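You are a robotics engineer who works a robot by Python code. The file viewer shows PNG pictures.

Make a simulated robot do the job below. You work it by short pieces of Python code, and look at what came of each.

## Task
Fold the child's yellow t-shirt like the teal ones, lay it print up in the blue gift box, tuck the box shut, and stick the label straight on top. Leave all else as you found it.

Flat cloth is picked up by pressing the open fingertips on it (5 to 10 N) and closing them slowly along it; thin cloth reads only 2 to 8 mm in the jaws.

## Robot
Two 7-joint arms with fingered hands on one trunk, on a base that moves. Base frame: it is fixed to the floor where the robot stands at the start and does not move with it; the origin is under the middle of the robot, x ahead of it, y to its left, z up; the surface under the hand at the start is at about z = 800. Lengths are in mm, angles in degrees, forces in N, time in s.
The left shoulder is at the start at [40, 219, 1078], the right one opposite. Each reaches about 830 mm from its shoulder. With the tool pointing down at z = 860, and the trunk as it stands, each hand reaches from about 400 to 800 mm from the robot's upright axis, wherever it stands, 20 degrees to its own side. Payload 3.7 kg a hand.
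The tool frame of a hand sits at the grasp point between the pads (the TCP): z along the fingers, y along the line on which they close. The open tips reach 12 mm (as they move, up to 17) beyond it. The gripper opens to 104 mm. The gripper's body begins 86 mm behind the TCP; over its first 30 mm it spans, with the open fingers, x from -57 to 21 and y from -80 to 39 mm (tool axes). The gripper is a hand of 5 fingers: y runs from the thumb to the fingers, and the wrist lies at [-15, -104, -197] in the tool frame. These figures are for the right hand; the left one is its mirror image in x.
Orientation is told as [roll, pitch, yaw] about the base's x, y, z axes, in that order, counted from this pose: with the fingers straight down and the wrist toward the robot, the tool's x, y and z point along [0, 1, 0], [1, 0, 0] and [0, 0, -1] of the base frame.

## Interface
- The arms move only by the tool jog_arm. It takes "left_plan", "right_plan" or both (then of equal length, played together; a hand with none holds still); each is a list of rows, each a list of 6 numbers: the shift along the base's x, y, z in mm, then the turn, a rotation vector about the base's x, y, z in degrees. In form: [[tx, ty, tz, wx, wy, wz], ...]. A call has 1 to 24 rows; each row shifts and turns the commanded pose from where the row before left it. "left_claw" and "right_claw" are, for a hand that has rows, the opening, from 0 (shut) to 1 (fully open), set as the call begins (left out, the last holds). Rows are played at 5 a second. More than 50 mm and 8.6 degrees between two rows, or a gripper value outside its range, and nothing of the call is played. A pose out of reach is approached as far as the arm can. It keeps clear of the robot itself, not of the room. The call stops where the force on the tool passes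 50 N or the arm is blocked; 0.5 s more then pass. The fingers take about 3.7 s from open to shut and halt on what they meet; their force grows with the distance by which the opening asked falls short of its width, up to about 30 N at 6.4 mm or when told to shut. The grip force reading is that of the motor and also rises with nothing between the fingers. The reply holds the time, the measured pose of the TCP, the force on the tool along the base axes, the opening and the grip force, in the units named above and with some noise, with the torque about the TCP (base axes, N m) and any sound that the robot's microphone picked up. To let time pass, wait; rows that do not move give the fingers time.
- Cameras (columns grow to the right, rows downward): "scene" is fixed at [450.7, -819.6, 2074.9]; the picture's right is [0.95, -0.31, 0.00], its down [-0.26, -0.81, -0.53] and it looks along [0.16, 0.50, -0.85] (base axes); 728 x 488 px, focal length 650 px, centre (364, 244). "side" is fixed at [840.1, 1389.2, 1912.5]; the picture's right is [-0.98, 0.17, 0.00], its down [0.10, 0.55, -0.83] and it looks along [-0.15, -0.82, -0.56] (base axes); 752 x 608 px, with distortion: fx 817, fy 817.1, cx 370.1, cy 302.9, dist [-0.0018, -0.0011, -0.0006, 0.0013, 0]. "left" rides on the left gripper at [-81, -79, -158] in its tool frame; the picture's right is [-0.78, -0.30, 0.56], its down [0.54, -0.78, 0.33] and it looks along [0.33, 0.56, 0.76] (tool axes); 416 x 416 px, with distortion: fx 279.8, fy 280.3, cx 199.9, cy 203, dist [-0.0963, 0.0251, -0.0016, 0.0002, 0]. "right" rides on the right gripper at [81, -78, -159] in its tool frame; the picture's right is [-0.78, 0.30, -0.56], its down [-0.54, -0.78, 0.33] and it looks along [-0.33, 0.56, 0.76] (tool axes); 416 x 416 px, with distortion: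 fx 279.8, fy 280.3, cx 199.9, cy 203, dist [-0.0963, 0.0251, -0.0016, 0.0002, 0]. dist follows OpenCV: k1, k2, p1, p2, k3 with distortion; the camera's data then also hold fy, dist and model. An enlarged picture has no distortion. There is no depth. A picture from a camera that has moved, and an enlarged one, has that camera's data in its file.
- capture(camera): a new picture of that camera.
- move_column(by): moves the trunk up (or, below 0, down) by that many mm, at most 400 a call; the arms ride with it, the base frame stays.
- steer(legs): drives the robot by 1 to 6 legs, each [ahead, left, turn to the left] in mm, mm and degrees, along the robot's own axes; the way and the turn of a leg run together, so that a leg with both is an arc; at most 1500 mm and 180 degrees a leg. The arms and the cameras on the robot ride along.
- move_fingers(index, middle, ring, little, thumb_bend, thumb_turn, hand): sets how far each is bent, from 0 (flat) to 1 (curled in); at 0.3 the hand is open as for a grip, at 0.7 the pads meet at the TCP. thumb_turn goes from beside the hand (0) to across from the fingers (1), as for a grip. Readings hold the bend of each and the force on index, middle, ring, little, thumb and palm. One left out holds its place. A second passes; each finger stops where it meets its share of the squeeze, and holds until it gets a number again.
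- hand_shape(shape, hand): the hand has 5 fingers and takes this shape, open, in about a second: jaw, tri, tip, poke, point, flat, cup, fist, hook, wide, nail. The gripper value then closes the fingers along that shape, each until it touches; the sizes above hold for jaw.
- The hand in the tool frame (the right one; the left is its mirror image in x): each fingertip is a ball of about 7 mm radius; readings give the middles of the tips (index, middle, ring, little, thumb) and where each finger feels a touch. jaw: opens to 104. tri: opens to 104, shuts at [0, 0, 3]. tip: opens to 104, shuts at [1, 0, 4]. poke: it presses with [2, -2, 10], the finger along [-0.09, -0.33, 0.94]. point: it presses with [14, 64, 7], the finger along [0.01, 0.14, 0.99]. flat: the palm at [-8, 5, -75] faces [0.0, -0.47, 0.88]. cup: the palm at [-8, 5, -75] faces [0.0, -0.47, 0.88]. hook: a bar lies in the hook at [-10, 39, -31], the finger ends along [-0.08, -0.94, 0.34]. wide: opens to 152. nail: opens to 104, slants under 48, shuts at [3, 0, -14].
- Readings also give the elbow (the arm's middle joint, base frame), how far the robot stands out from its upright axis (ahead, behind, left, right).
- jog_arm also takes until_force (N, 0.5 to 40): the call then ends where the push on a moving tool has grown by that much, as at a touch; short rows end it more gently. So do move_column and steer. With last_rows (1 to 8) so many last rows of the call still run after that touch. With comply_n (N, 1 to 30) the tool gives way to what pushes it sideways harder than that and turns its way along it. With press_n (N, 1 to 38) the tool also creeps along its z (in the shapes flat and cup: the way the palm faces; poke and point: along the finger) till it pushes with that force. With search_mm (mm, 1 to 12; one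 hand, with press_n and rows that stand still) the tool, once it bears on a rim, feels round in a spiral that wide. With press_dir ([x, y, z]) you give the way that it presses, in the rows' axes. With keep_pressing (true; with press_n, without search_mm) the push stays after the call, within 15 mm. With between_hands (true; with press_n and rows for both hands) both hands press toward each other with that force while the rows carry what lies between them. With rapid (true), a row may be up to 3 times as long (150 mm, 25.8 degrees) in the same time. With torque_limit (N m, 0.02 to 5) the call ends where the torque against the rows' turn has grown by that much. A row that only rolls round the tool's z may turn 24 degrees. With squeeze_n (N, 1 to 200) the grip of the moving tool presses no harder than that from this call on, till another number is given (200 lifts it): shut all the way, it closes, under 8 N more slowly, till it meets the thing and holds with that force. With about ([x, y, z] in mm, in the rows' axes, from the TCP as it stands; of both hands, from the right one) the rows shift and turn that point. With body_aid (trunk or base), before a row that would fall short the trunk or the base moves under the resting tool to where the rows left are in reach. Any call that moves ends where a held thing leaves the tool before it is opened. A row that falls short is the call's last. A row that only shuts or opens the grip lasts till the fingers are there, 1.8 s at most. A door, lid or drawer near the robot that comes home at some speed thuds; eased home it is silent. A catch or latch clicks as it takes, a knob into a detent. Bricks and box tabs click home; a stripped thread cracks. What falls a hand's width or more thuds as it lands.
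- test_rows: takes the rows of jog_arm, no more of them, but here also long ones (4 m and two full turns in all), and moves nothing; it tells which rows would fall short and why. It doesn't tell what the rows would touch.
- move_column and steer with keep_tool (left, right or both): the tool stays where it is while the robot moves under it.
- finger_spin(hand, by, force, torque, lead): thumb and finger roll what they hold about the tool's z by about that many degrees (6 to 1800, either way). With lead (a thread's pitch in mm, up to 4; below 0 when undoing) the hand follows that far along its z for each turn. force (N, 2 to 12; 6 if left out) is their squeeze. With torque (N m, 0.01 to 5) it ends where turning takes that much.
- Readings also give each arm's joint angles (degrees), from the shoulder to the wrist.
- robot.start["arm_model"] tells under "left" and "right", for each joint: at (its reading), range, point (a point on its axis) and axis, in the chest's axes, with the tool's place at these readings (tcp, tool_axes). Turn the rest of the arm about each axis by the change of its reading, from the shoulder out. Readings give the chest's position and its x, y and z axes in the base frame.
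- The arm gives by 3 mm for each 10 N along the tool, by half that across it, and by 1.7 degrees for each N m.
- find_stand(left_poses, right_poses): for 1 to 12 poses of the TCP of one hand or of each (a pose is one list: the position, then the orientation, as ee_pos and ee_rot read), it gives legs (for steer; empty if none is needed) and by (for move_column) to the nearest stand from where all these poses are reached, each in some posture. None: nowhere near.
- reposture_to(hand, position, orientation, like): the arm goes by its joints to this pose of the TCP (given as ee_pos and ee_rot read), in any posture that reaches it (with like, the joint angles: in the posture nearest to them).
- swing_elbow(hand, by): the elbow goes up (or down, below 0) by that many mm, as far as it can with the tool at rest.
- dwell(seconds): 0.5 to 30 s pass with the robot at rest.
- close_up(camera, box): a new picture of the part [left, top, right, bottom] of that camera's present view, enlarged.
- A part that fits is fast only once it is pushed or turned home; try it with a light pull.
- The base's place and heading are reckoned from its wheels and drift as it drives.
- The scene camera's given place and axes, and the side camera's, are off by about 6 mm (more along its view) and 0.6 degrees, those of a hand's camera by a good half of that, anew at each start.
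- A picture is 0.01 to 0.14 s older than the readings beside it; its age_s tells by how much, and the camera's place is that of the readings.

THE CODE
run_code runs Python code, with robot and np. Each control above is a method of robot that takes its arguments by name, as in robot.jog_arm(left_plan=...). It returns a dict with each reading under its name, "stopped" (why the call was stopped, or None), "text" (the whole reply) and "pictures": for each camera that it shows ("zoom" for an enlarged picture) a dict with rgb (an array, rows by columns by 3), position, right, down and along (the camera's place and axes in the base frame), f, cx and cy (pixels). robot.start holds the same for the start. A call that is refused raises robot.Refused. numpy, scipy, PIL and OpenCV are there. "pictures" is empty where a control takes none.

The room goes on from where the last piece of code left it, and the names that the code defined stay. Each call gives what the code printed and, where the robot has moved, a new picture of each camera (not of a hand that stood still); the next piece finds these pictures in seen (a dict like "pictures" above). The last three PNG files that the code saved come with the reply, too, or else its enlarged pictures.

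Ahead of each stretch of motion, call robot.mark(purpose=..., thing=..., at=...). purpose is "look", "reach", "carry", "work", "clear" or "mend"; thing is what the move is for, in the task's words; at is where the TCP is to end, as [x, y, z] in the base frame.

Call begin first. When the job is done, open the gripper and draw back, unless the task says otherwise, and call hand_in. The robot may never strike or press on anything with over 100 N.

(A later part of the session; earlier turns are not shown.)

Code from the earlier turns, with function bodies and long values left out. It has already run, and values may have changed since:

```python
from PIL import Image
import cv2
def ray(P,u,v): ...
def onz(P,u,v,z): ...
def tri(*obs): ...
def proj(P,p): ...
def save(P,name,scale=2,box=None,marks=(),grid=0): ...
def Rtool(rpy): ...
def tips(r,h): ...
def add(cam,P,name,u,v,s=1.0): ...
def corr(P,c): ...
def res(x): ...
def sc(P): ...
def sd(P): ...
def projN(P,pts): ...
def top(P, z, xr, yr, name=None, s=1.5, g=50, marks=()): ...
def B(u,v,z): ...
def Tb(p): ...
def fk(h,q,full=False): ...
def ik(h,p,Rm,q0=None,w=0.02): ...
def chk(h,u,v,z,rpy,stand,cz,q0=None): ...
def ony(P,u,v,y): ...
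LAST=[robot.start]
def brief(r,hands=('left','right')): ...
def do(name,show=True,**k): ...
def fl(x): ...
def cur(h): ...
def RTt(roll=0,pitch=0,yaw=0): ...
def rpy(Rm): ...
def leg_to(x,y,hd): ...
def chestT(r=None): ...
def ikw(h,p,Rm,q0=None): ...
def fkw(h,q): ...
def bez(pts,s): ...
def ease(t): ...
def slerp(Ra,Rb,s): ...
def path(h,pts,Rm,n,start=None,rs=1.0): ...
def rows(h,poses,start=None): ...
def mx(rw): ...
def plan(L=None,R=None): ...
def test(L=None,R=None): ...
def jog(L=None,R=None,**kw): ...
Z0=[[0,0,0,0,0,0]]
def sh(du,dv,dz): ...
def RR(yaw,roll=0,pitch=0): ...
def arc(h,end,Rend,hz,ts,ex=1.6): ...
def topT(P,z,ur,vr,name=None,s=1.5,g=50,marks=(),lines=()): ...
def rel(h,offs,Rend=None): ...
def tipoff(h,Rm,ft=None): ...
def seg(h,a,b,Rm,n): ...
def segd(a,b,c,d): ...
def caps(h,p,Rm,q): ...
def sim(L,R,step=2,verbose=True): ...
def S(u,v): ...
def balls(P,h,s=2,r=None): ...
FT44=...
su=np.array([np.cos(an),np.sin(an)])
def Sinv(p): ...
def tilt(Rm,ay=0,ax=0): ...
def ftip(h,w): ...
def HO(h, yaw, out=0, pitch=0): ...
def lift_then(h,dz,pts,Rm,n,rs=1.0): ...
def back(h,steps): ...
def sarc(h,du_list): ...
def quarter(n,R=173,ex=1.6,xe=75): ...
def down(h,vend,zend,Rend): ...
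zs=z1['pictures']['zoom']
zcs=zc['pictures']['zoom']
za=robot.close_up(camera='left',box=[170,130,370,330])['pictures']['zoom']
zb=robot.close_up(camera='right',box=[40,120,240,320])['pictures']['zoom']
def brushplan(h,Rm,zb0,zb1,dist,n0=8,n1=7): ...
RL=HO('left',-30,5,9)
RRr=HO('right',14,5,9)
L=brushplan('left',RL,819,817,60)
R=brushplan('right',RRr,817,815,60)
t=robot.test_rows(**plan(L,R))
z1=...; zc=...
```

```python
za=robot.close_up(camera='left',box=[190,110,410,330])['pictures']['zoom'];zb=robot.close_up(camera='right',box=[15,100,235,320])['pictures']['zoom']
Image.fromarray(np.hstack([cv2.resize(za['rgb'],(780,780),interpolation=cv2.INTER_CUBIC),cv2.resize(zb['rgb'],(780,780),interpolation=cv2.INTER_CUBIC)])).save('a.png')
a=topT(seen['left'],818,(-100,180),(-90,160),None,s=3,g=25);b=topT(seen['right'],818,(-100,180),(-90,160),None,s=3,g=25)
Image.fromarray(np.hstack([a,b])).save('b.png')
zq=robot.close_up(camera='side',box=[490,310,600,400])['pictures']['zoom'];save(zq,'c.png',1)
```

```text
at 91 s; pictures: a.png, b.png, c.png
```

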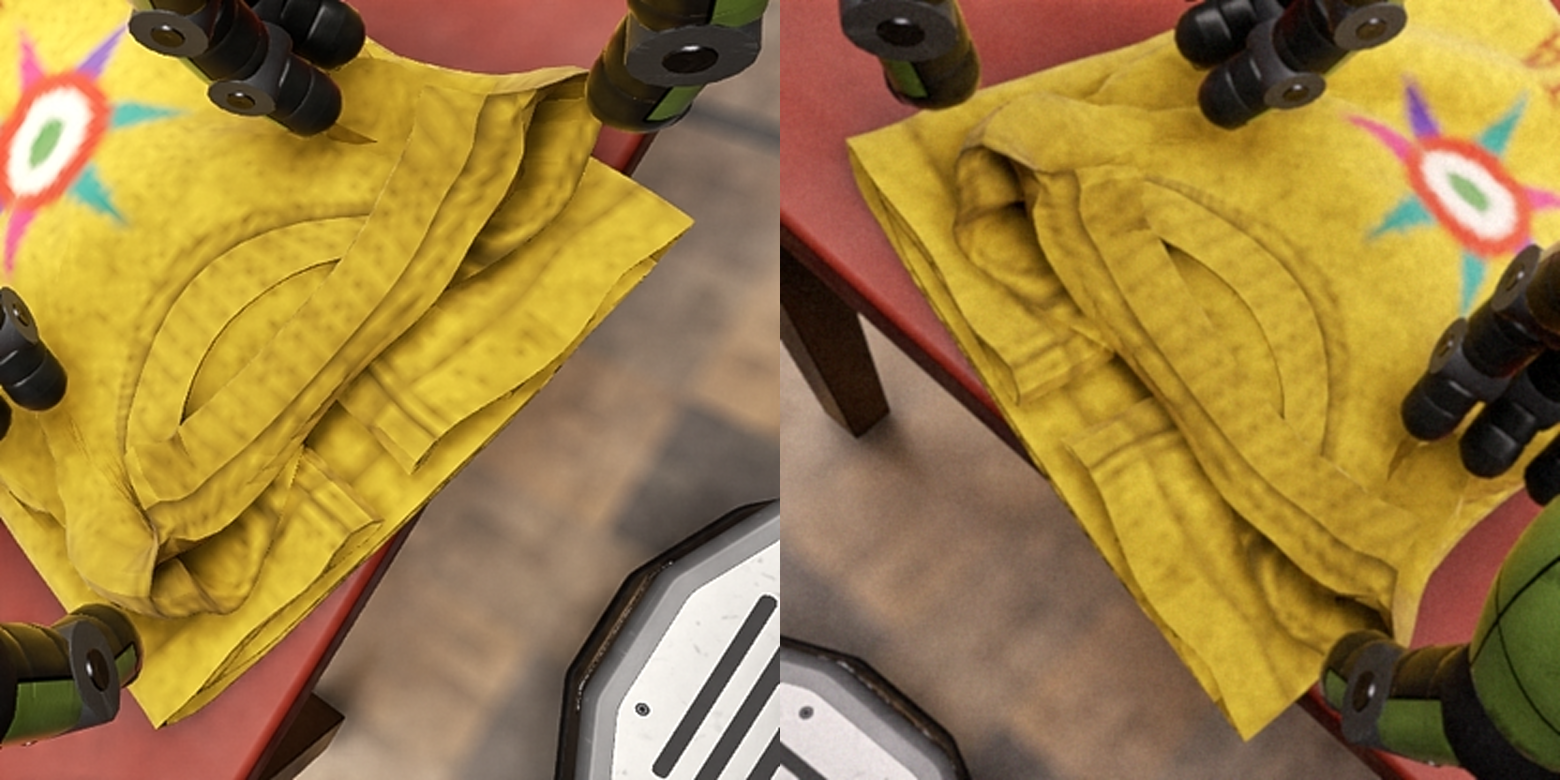

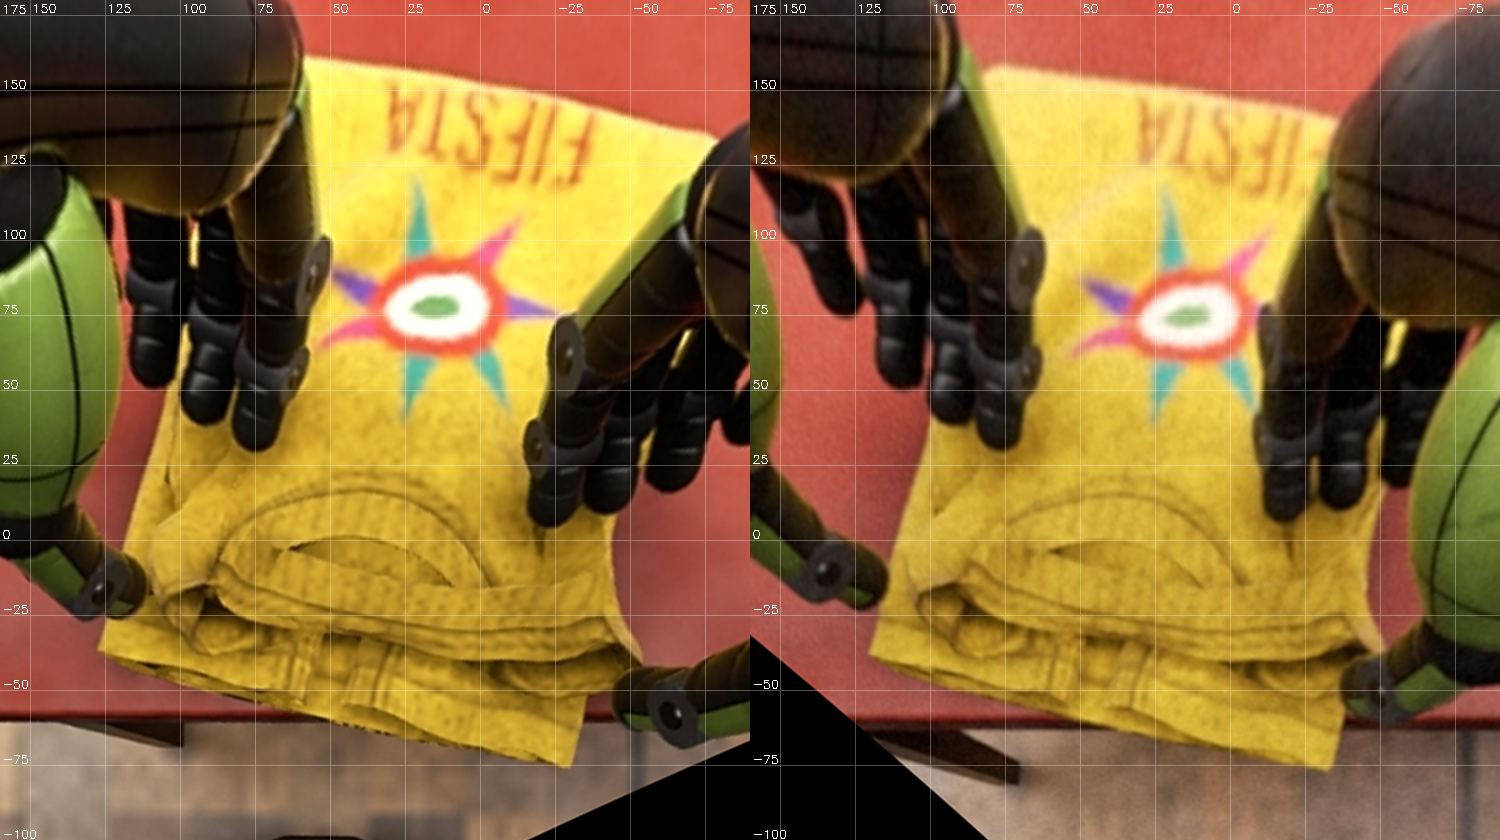

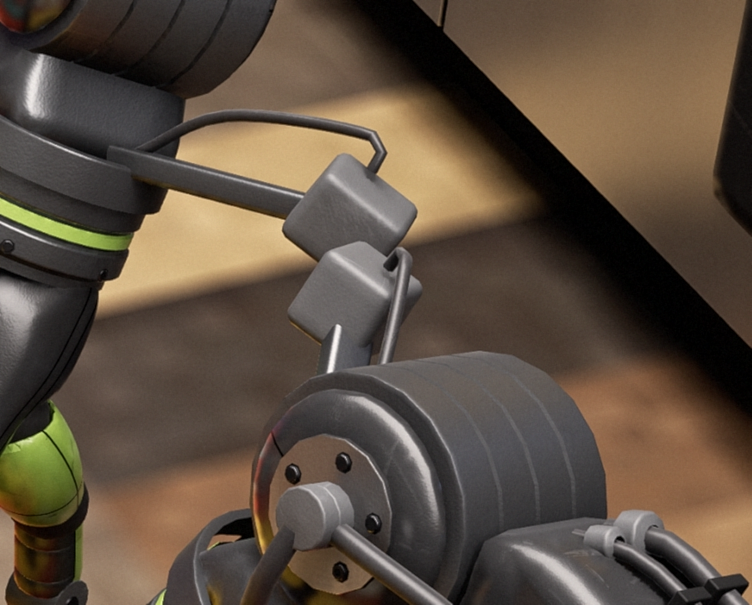

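```python
def mingap(o): return min(min(segd(a[0],a[1],b[0],b[1])-a[2]-b[2] for a in C['left'].values() for b in C['right'].values()) for C in o)
RL=HO('left',-38,12,0);RRr=HO('right',15,12,0)
def tcp_for(h,Rm,w,idx,target):
    return np.array(target,float)-tipoff(h,Rm,ftip(h,w))[idx][:len(target)]
gL=tcp_for('left',RL,14,4,(4,81));gR=tcp_for('right',RRr,14,4,(3,-21));print(gL,gR)
print(tipoff('left',RL,ftip('left',14))+np.r_[gL,0]);print(tipoff('right',RRr,ftip('right',14))+np.r_[gR,0])
L=path('left',[B(gL[0],gL[1]+6,872),B(*gL,846)],RL,7,rs=0.6);R=path('right',[B(gR[0],gR[1]-8,872),B(*gR,844)],RRr,7,rs=0.6)
o=sim(L,R,step=1)
```

```text
[15.4 72.9] [ 16.7 -18. ]
[[22.3 59.  -2.7]
 [32.6 72.1 -6.2]
 [42.7 85.1 -5.6]
 [53.4 98.8  4. ]
 [ 4.  81.  -2.9]]
[[ 28.5  -7.9  -2.7]
 [ 32.8 -23.9  -6.2]
 [ 37.  -39.9  -5.6]
 [ 41.5 -56.6   4. ]
 [  3.  -21.   -2.9]]
0  l [ -0.  90. 867.] e0 m25 r [-24. -24. 865.] e0 m16 gap -5 ('cam', 'cam')
1  l [  4.  86. 867.] e0 m25 r [-16. -24. 866.] e0 m16 gap 11 ('cam', 'cam')
2  l [  9.  82. 866.] e0 m26 r [ -5. -24. 865.] e0 m16 gap 28 ('cam', 'cam')
3  l [ 13.  78. 861.] e0 m26 r [  6. -23. 863.] e0 m17 gap 37 ('cam', 'cam')
4  l [ 15.  75. 855.] e0 m27 r [ 13. -22. 856.] e0 m19 gap 34 ('cam', 'cam')
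5  l [ 15.  74. 849.] e0 m27 r [ 16. -19. 849.] e0 m20 gap 30 ('cam', 'cam')
6  l [ 15.  73. 846.] e0 m27 r [ 17. -18. 844.] e0 m20 gap 28 ('cam', 'cam')
at 91 s; pictures: none, as the robot has not moved
```

```python
robot.mark(purpose='mend',thing='yellow t-shirt, turned-back collar',at=fl(B(*gL,825)))
r=jog(L,R,left_claw=0.15,right_claw=0.15)
r=do('jog_arm',left_plan=[sh(0,0,-9),sh(0,0,-6)]+Z0*4,right_plan=[sh(0,0,-9),sh(0,0,-6)]+Z0*4,press_n=5)
za=robot.close_up(camera='left',box=[170,110,390,330])['pictures']['zoom'];zb=robot.close_up(camera='right',box=[25,100,245,320])['pictures']['zoom']
Image.fromarray(np.hstack([cv2.resize(za['rgb'],(780,780),interpolation=cv2.INTER_CUBIC),cv2.resize(zb['rgb'],(780,780),interpolation=cv2.INTER_CUBIC)])).save('a.png')
print(r['left_wrist_torque'],r['right_wrist_torque'])
```

```text
t 92.8 stopped None
  left T [ 15.6  73.  845.7] rpy [-12.2  -0.1 -38. ] F [-0.3  0.7 -0.3] w 15.0 g 0.2 ff [0.0, 0.0, 0.0, 0.1, 0.1, 0.1] q [ 69.  42. -73. 117.  64. -63.  40.]
  right T [ 16.9 -18.2 844.3] rpy [11.8  0.1 15.2] F [ 0.1 -0.4 -0.1] w 14.4 g 0.0 ff [0.0, 0.0, 0.0, 0.0, 0.1, 0.0] q [ 60.  39. -65. 124.  46. -80.  65.]
  > left joints allow a turn about the tool's z of: [190.0, -140.0]
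  > right joints allow a turn about the tool's z of: [110.0, -220.0]
t 94.5 stopped None
  left T [ 15.4  71.7 825.9] rpy [-12.   -0.4 -38. ] F [-0.2  0.7  4.8] w 15.0 g 0.1 ff [0.0, 0.1, 0.1, 0.1, 0.0, 0.0] q [ 66.  42. -74. 116.  61. -61.  40.]
  right T [ 16.7 -16.8 822.4] rpy [11.8  0.  15.2] F [ 0.9 -0.2  2.8] w 15.6 g 0.1 ff [0.0, 0.0, 0.0, 0.0, 0.1, 0.0] q [ 57.  39. -66. 124.  42. -77.  65.]
  > left joints allow a turn about the tool's z of: [190.0, -140.0]
  > right joints allow a turn about the tool's z of: [110.0, -220.0]
[-0.08, -0.19, -0.01] [-0.01, 0.0, 0.04]
at 95 s; pictures: scene, right, left, side, a.png
```

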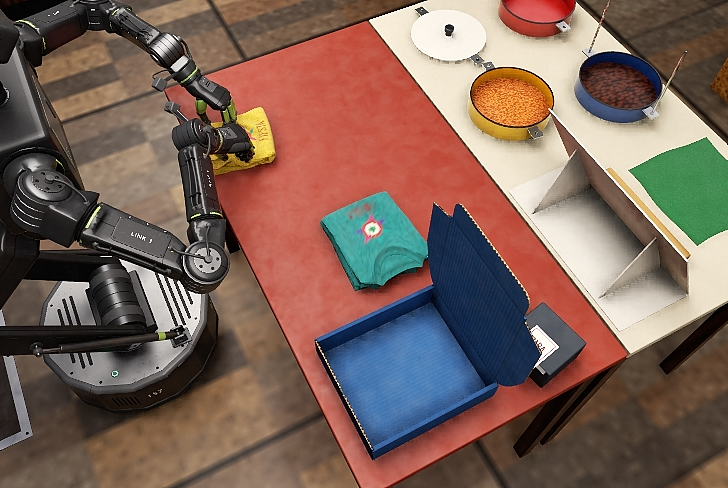

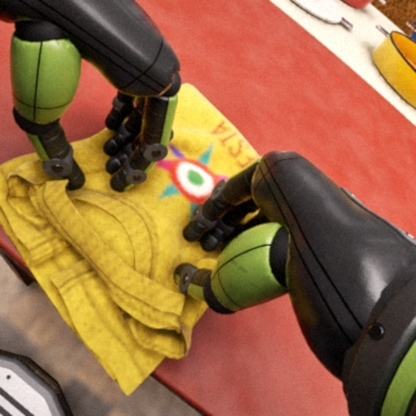

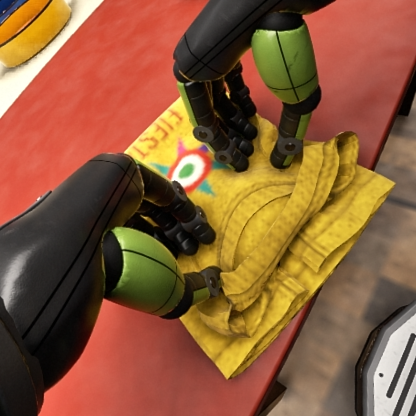

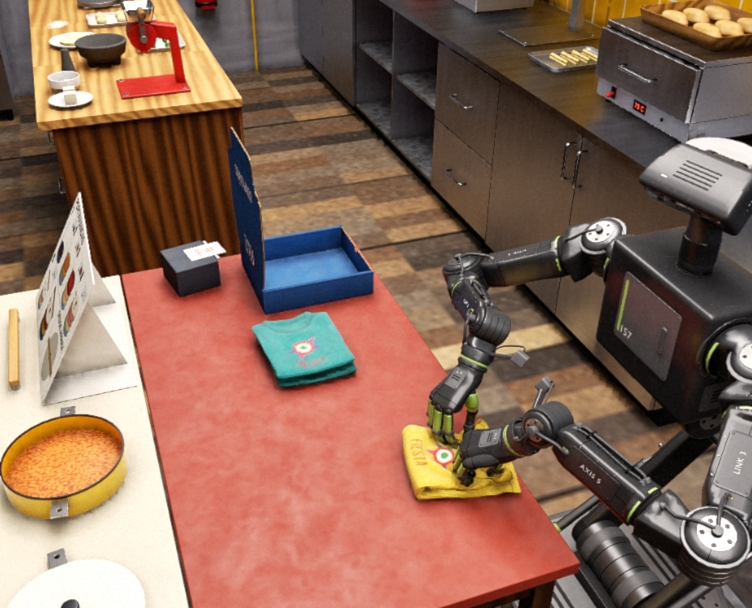

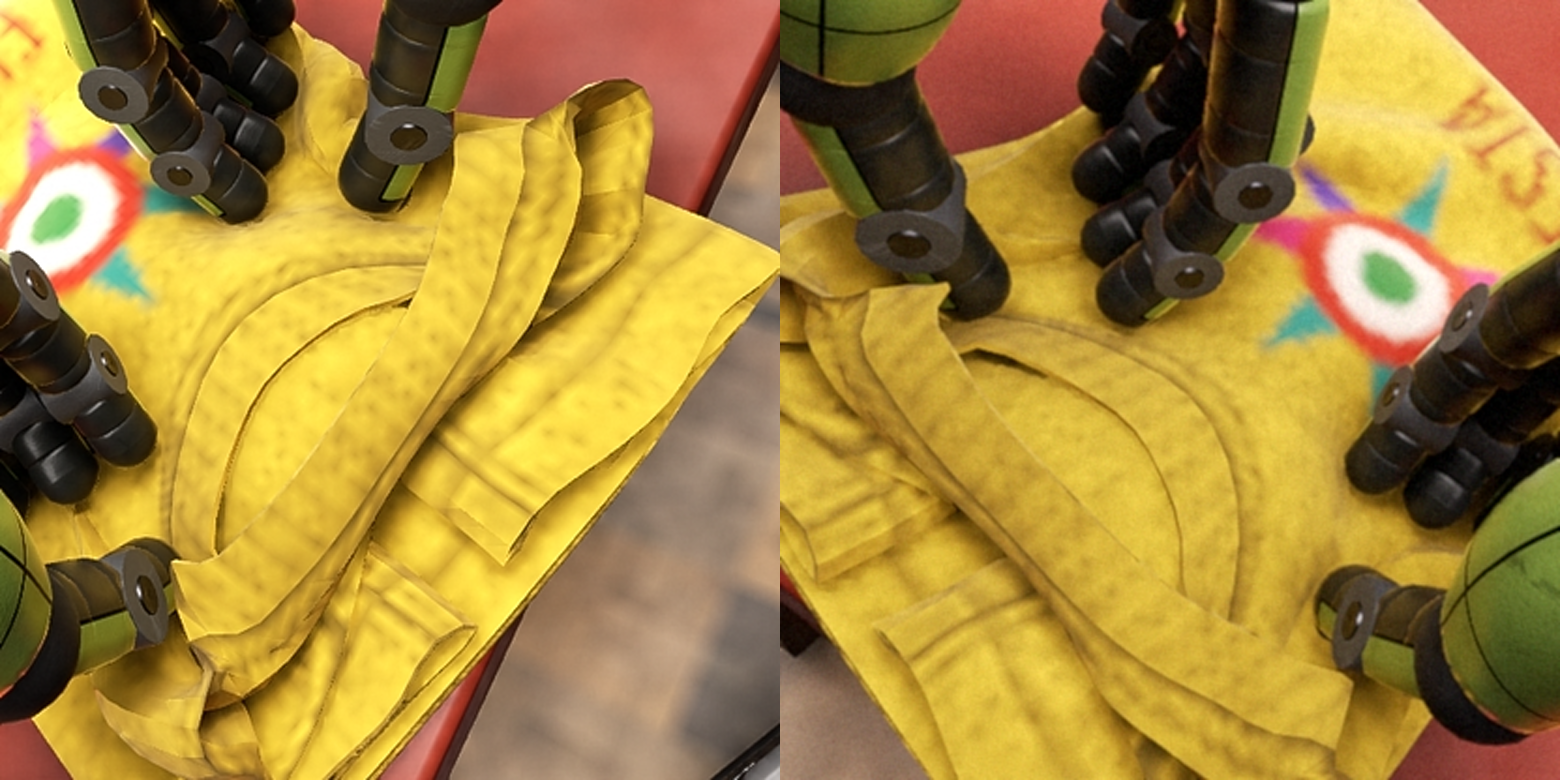

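```python
st_=[4.5]+[2.8]*9
r=do('jog_arm',left_plan=back('left',st_)+Z0*3,right_plan=back('right',st_)+Z0*3,left_claw=0.73,right_claw=0.73,press_n=6)
def duo(bl=(170,110,410,350),br=(5,110,245,350),name='a.png'):
    za=robot.close_up(camera='left',box=list(bl))['pictures']['zoom'];zb=robot.close_up(camera='right',box=list(br))['pictures']['zoom']
    Image.fromarray(np.hstack([cv2.resize(za['rgb'],(780,780),interpolation=cv2.INTER_CUBIC),cv2.resize(zb['rgb'],(780,780),interpolation=cv2.INTER_CUBIC)])).save(name);return za,zb
za,zb=duo((130,110,410,390),(5,110,285,390))
```

```text
t 97.8 stopped None
  left T [ -8.7  88.7 824.6] rpy [-12.   -1.1 -38.1] F [ 0.5 -1.   6.3] w 75.3 g 0.0 ff [0.1, 0.0, 0.1, 0.0, 0.1, 0.0] q [ 64.  46. -73. 123.  60. -60.  42.]
  right T [-11.1 -23.2 820. ] rpy [11.8 -0.6 15.3] F [2.2 0.8 7. ] w 42.3 g 0.8 ff [0.1, 0.1, 0.1, 0.0, 0.0, 0.0] q [ 55.  42. -66. 130.  40. -79.  67.]
  > left joints allow a turn about the tool's z of: [200.0, -130.0]
  > right joints allow a turn about the tool's z of: [100.0, -230.0]
at 98 s; pictures: scene, right, left, side, a.png
```

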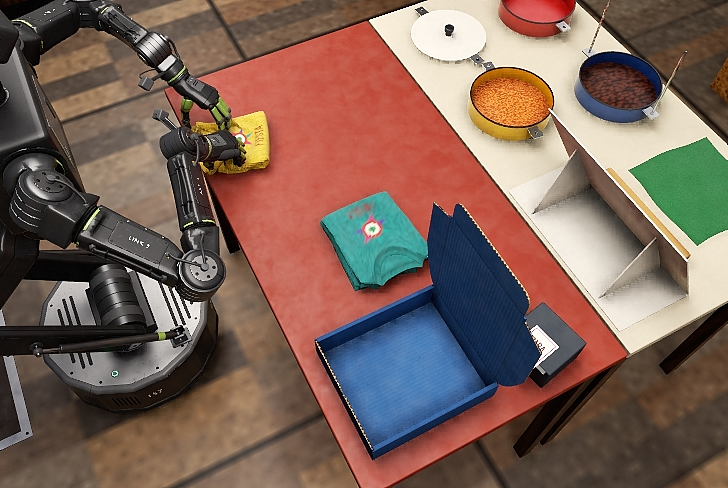

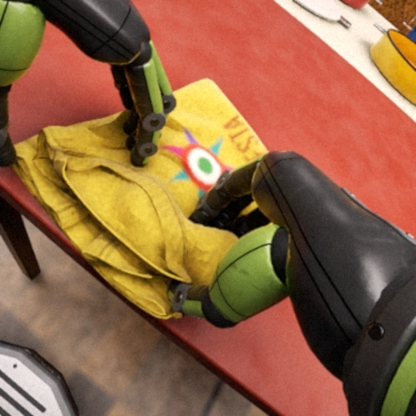

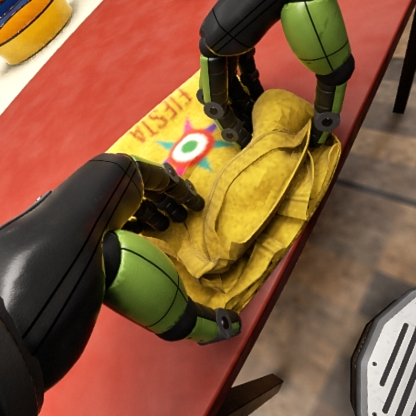

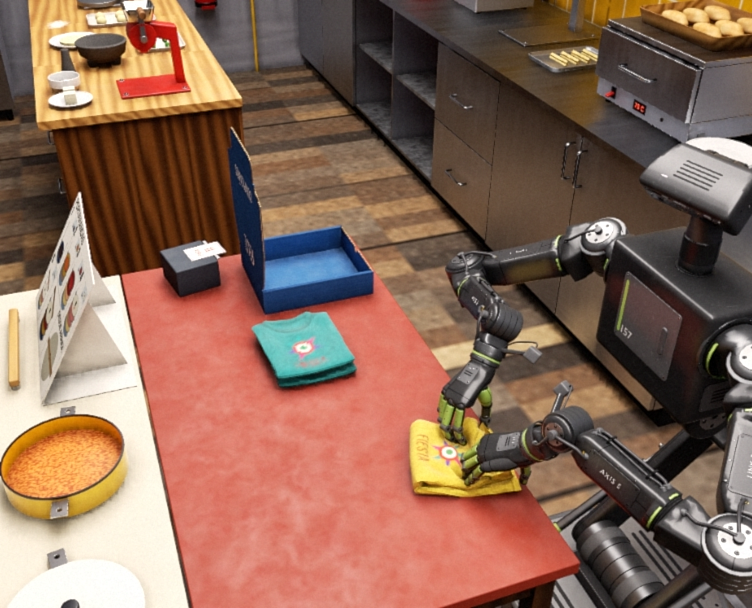

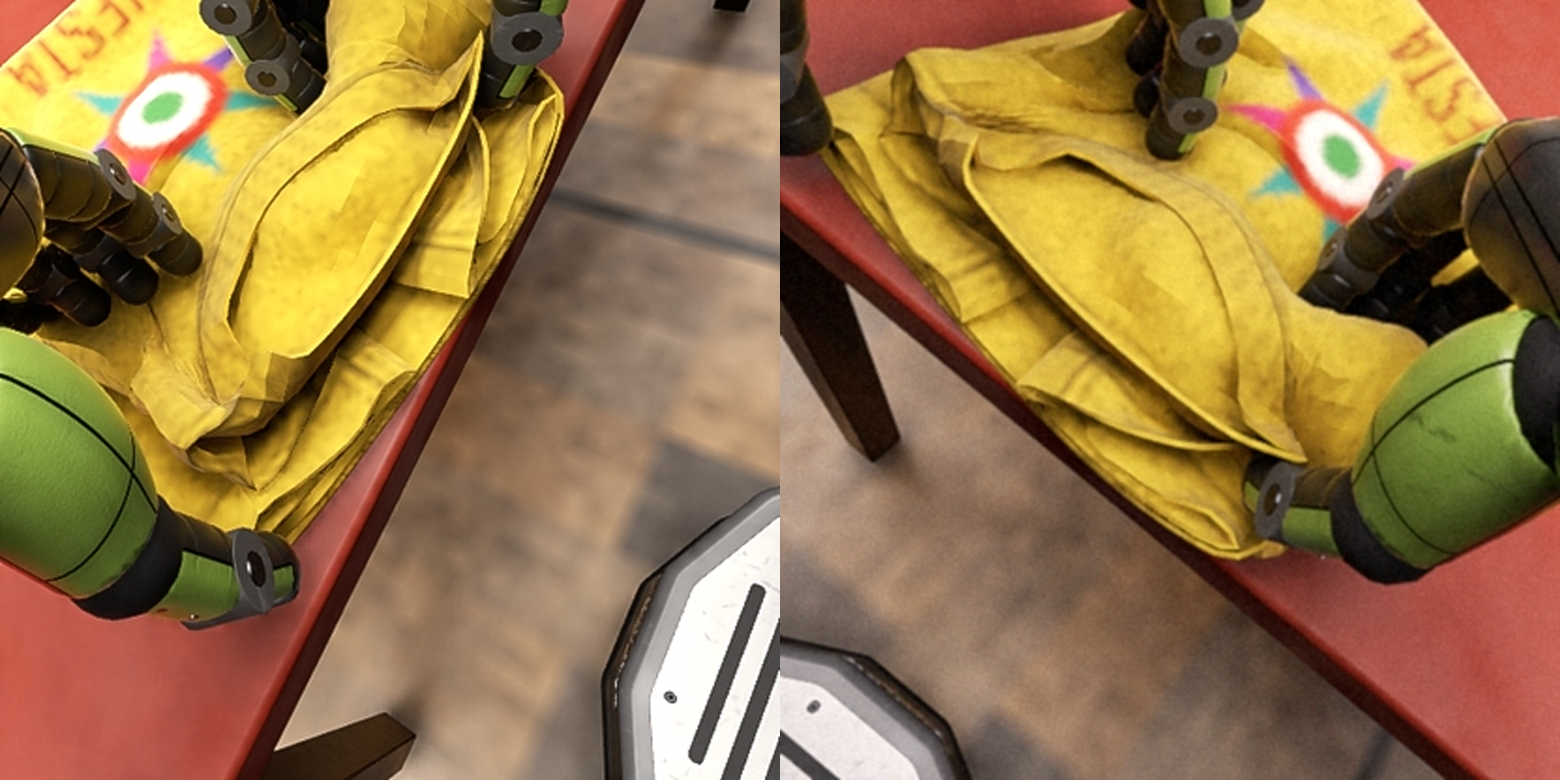

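```python
print(LAST[0]['text'])
r=do('dwell',seconds=0.5);print(r['right_fingertips'],r['right_bend'],r['left_fingertips'])
z1=robot.close_up(camera='side',box=[380,390,560,530]);zc=robot.close_up(camera='scene',box=[170,90,310,190])
```

```text
time: 97.8
left_ee_pos: [423.5, 376.3, 824.6]
left_ee_rot: [-12.0, -1.1, -28.4]
left_force: [0.7, -0.9, 6.3]
left_mean force: [0.69, -1.01, 6.5]
left_wrist_torque: [-0.12, -0.42, -0.05]
left_gripper_width: 75.3
left_grip_force: 0.0
left_shape: jaw
left_bend: [0.41, 0.41, 0.41, 0.42, 0.41, 0.99]
left_finger forces: [0.1, 0.0, 0.1, 0.0, 0.1, 0.0]
left_fingertips: [[-6.3, 43.9, 3.6], [11.2, 43.6, 3.8], [27.6, 45.2, 1.2], [43.9, 46.3, -12.1], [0.5, -46.4, 3.5]]
left_joint angles: [64.4, 46.3, -73.3, 122.7, 59.7, -60.1, 41.5]
left_elbow: [205.0, 727.1, 981.1]
right_ee_pos: [439.9, 265.6, 820.0]
right_ee_rot: [11.8, -0.6, 25.0]
right_force: [2.0, 1.2, 7.0]
right_mean force: [2.1, 1.38, 6.35]
right_wrist_torque: [0.0, -0.16, 0.11]
right_gripper_width: 42.3
right_grip_force: 0.8
right_shape: jaw
right_bend: [0.57, 0.53, 0.57, 0.58, 0.53, 1.0]
right_finger forces: [0.1, 0.1, 0.1, 0.0, 0.0, 0.0]
right_fingertips: [[5.9, 25.5, 2.8], [-11.2, 29.9, 2.7], [-26.7, 24.2, 0.8], [-41.4, 24.3, -11.7], [0.9, -28.1, 3.1]]
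right_joint angles: [55.0, 41.8, -66.3, 129.8, 39.9, -78.7, 67.4]
right_elbow: [345.0, -114.0, 941.0]
left joints allow a turn about the tool's z of: [200.0, -130.0]
right joints allow a turn about the tool's z of: [100.0, -230.0]
trunk travel left (down, up): [-314.0, 158.0]
robot x, y, heading: [31.5, 255.2, 9.7]
stands out: [480.0, 390.0, 510.0, 490.0]
chest position: [30.3, 255.6, 1076.3]
chest axes: [[0.9857, 0.1683, -0.0005], [-0.1683, 0.9857, -0.0001], [0.0005, 0.0002, 1.0]]
t 98.4 stopped None
  left T [ -9.   88.9 824.2] rpy [-12.   -1.  -38.1] F [ 0.2 -0.5  5.9] w 75.9 g 0.1 ff [0.0, 0.1, 0.1, 0.1, 0.0, 0.1] q [ 64.  46. -73. 123.  60. -60.  42.]
  right T [-11.1 -23.2 820.1] rpy [11.7 -0.7 15.3] F [2.1 0.7 6.5] w 42.3 g 1.0 ff [0.0, 0.0, 0.1, 0.0, 0.0, 0.0] q [ 55.  42. -66. 130.  40. -79.  67.]
[[5.9, 25.5, 2.8], [-11.2, 29.9, 2.7], [-26.7, 24.2, 0.8], [-41.4, 24.3, -11.7], [0.9, -28.1, 3.1]] [0.57, 0.53, 0.57, 0.58, 0.53, 1.0] [[-6.3, 43.9, 3.6], [10.4, 45.8, 2.8], [26.7, 45.5, -0.7], [43.9, 46.3, -12.1], [0.5, -46.4, 3.5]]
at 99 s; pictures: scene, side, 127_zoom.png, 128_zoom.png
```

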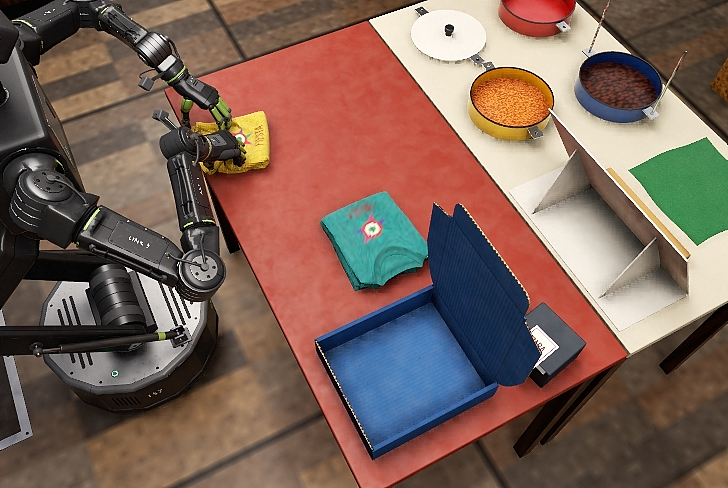

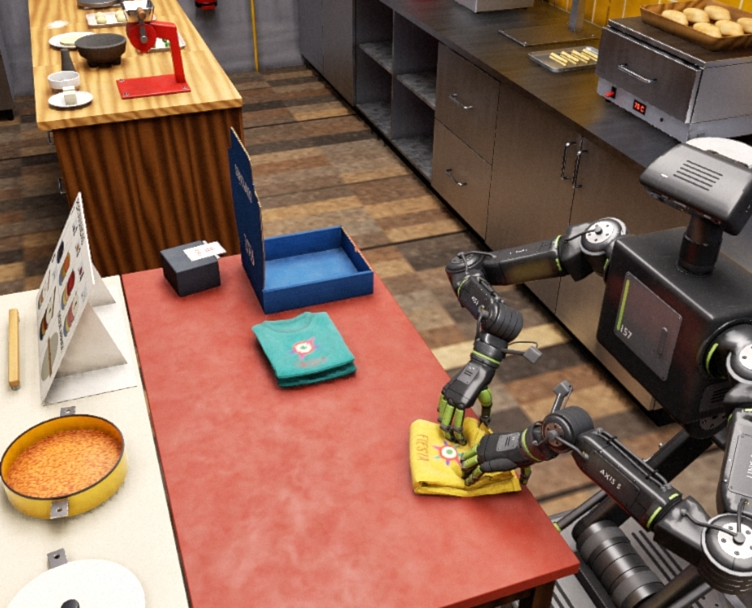

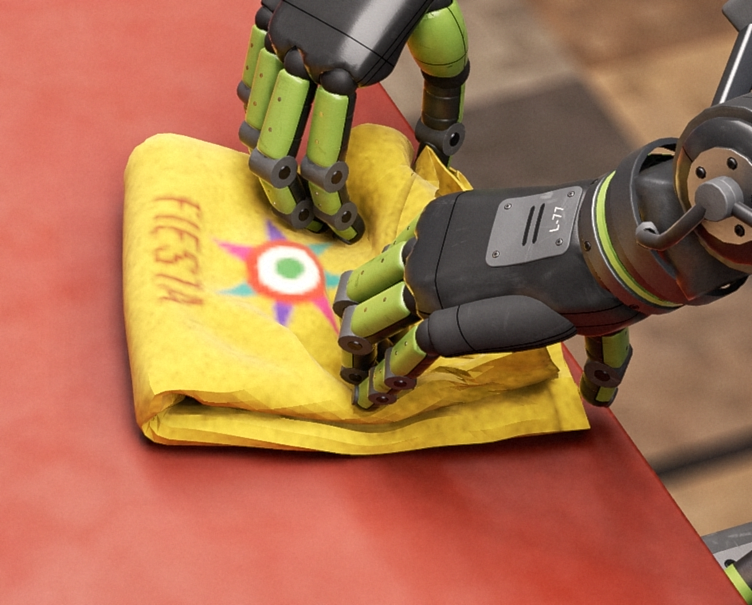

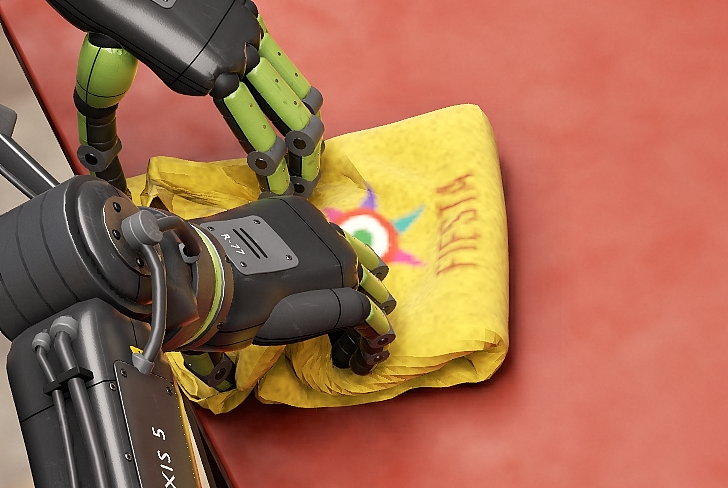

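```python
Lc=robot.capture(camera='left')['pictures']['left'];Rc=robot.capture(camera='right')['pictures']['right']
mk=[Tb(p) for h in('left','right') for p in tips(LAST[0],h)]
a=topT(Lc,815,(-90,170),(-90,160),None,s=3,g=25,marks=mk);b=topT(Rc,815,(-90,170),(-90,160),None,s=3,g=25,marks=mk)
Image.fromarray(np.hstack([a,b])).save('a.png')
a=topT(sd(z1['pictures']['zoom']),812,(-90,170),(-90,160),None,s=3,g=25,marks=mk);b=topT(sc(zc['pictures']['zoom']),812,(-90,170),(-90,160),None,s=3,g=25,marks=mk)
Image.fromarray(np.hstack([a,b])).save('b.png');print(np.array(mk))
```

```text
[[ 21.3  56.3 822.8]
 [ 33.   68.1 820.1]
 [ 43.1  81.5 820.1]
 [ 55.4  96.2 827.7]
 [-45.6 117.2 819.9]
 [ 11.8 -10.3 818.9]
 [ 20.5 -25.3 815.6]
 [ 19.1 -41.8 814.2]
 [ 23.6 -58.1 823.5]
 [-38.6 -29.1 816.9]]
at 99 s; pictures: a.png, b.png
```

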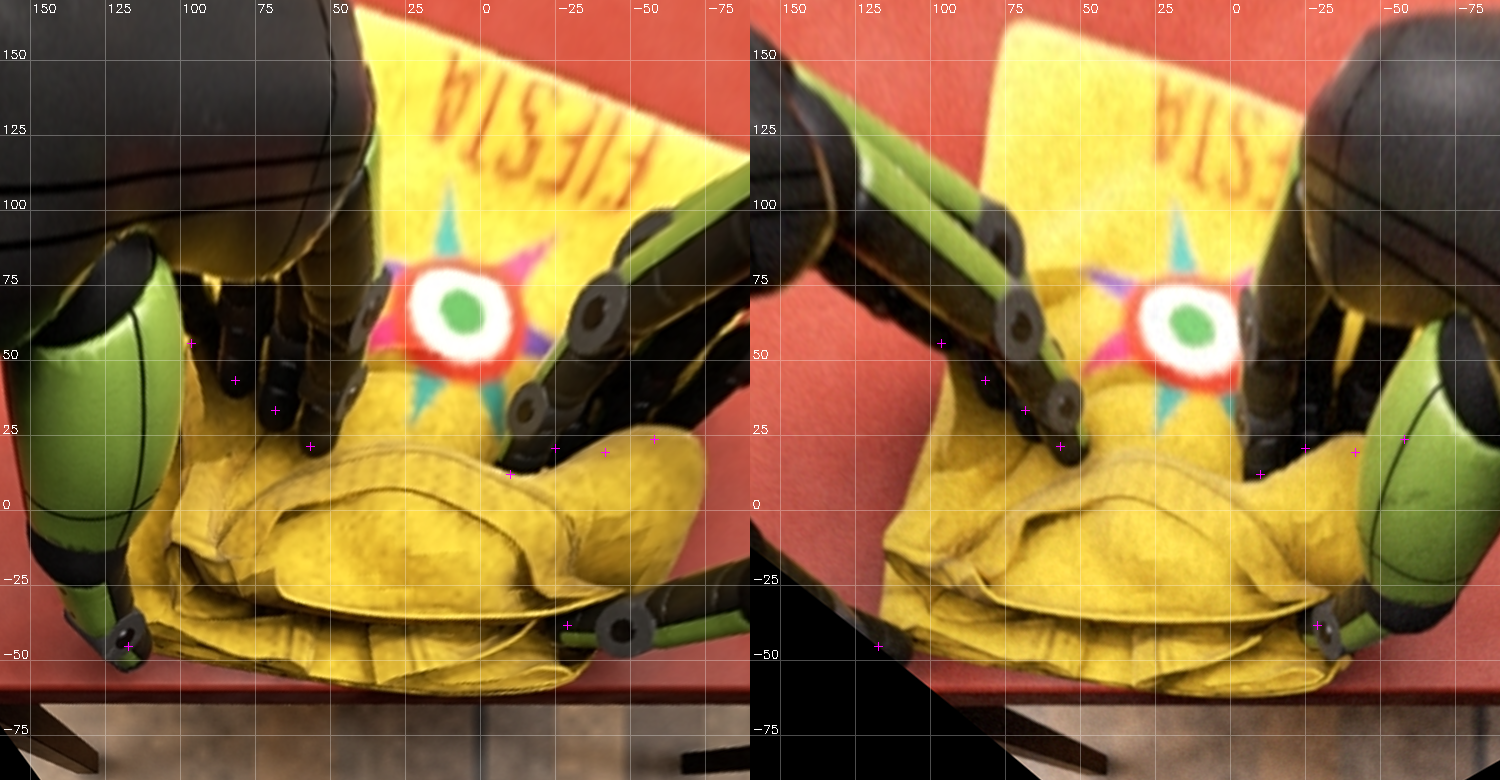

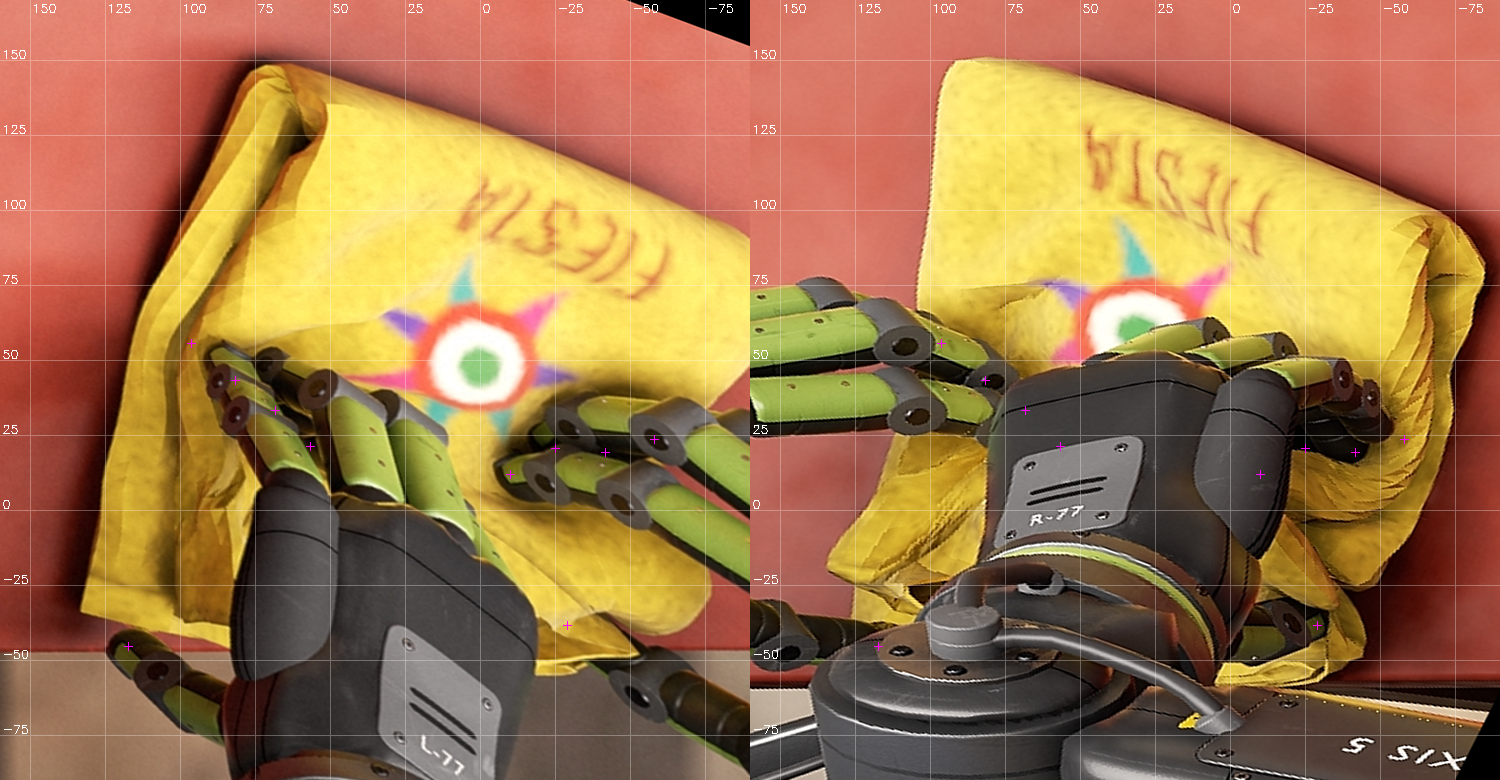

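```python
robot.mark(purpose='mend',thing='yellow t-shirt, let the gather out',at=fl(B(24,-17,820)))
y=np.array([np.cos(np.radians(15)),np.sin(np.radians(15))])
Rr=[sh(2.6*y[0]+1.9,2.6*y[1],0)]*8+Z0*2;Lr=[sh(1.9,0,0)]*8+Z0*2
r=do('jog_arm',left_plan=Lr,right_plan=Rr,right_claw=0.80)
za,zb=duo((130,110,410,390),(5,110,285,390))
```

```text
t 101.0 stopped None
  left T [  5.1  89.1 824.5] rpy [-11.9  -1.  -38. ] F [-1.6  1.2  6.5] w 76.5 g 0.0 ff [0.0, 0.0, 0.0, 0.1, 0.0, 0.0] q [ 65.  45. -73. 119.  61. -60.  39.]
  right T [ 22.1 -18.3 820. ] rpy [11.7 -0.7 15.2] F [-1.8 -0.3  6.2] w 81.6 g 0.1 ff [0.0, 0.0, 0.0, 0.0, 0.0, 0.0] q [ 57.  39. -66. 122.  42. -76.  64.]
  > left joints allow a turn about the tool's z of: [200.0, -130.0]
  > right joints allow a turn about the tool's z of: [110.0, -220.0]
at 102 s; pictures: scene, right, left, side, a.png
```

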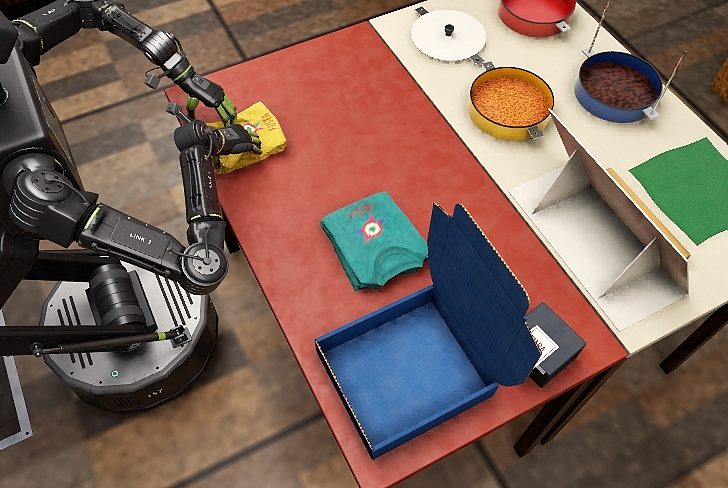

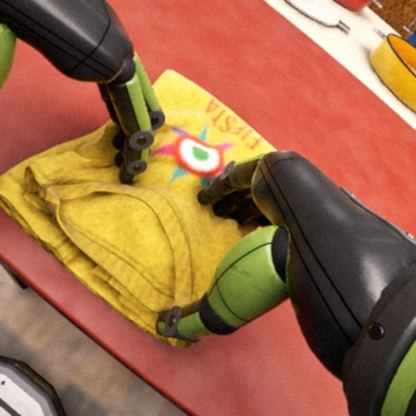

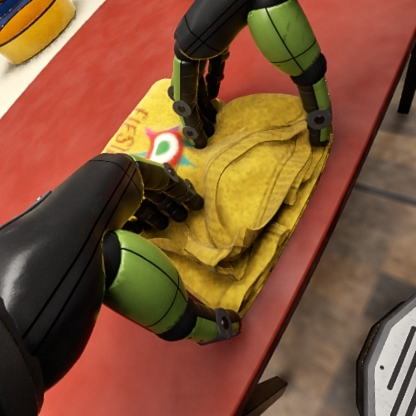

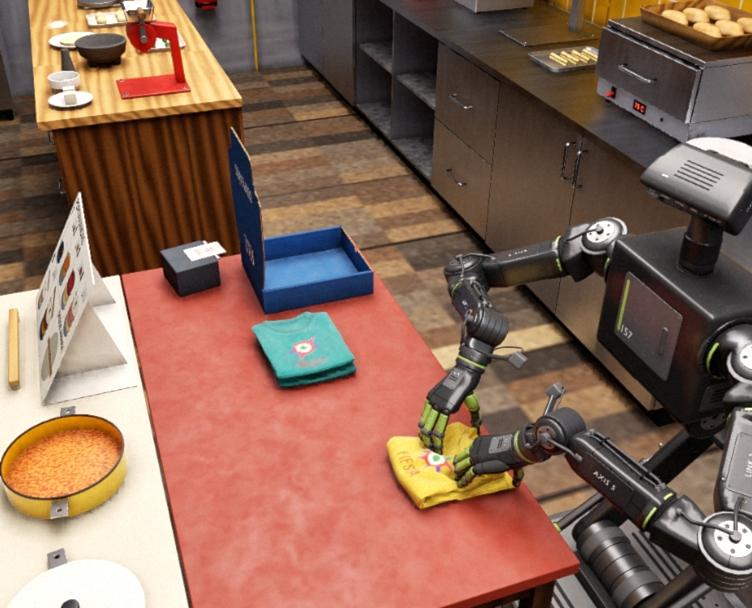

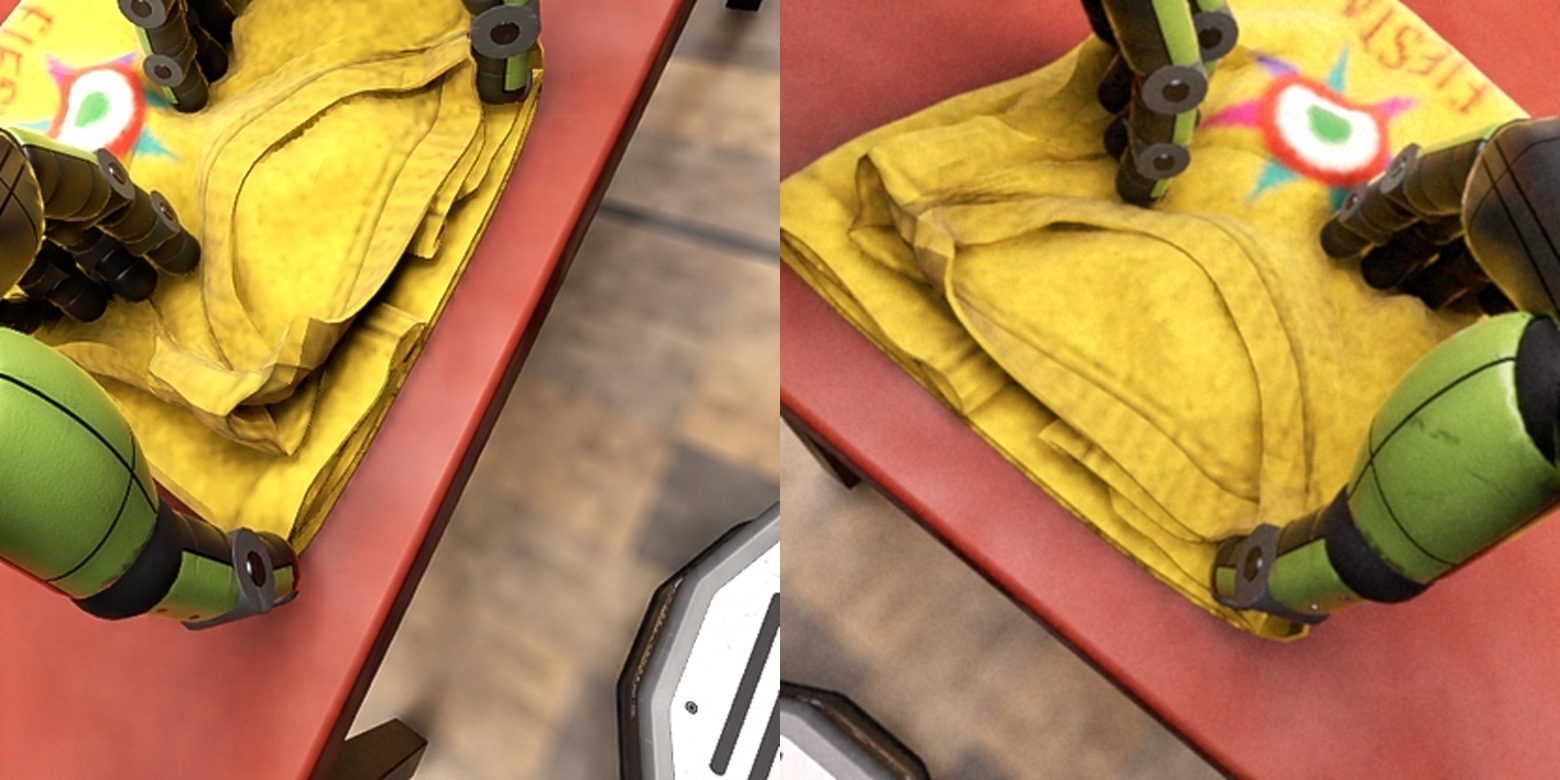

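```python
z1=robot.close_up(camera='side',box=[370,390,550,530]);zc=robot.close_up(camera='scene',box=[180,85,320,185])
mk=[Tb(p) for h in('left','right') for p in tips(LAST[0],h)]
a=topT(seen['left'],812,(-70,200),(-90,160),None,s=3,g=25,marks=mk);b=topT(seen['right'],812,(-70,200),(-90,160),None,s=3,g=25,marks=mk)
Image.fromarray(np.hstack([a,b])).save('a.png')
a=topT(sd(z1['pictures']['zoom']),812,(-70,200),(-90,160),None,s=3,g=25,marks=mk);b=topT(sc(zc['pictures']['zoom']),812,(-70,200),(-90,160),None,s=3,g=25,marks=mk)
Image.fromarray(np.hstack([a,b])).save('b.png');print(np.array(mk))
```

```text
[[ 36.5  56.1 822.7]
 [ 48.5  69.  818.8]
 [ 57.8  82.3 819.7]
 [ 69.5  96.5 828.1]
 [-31.5 117.4 820.2]
 [ 67.4   1.6 818. ]
 [ 70.9 -14.9 814.4]
 [ 77.1 -30.8 815.9]
 [ 82.6 -48.9 826.1]
 [-25.  -30.7 816.8]]
at 102 s; pictures: a.png, b.png
```

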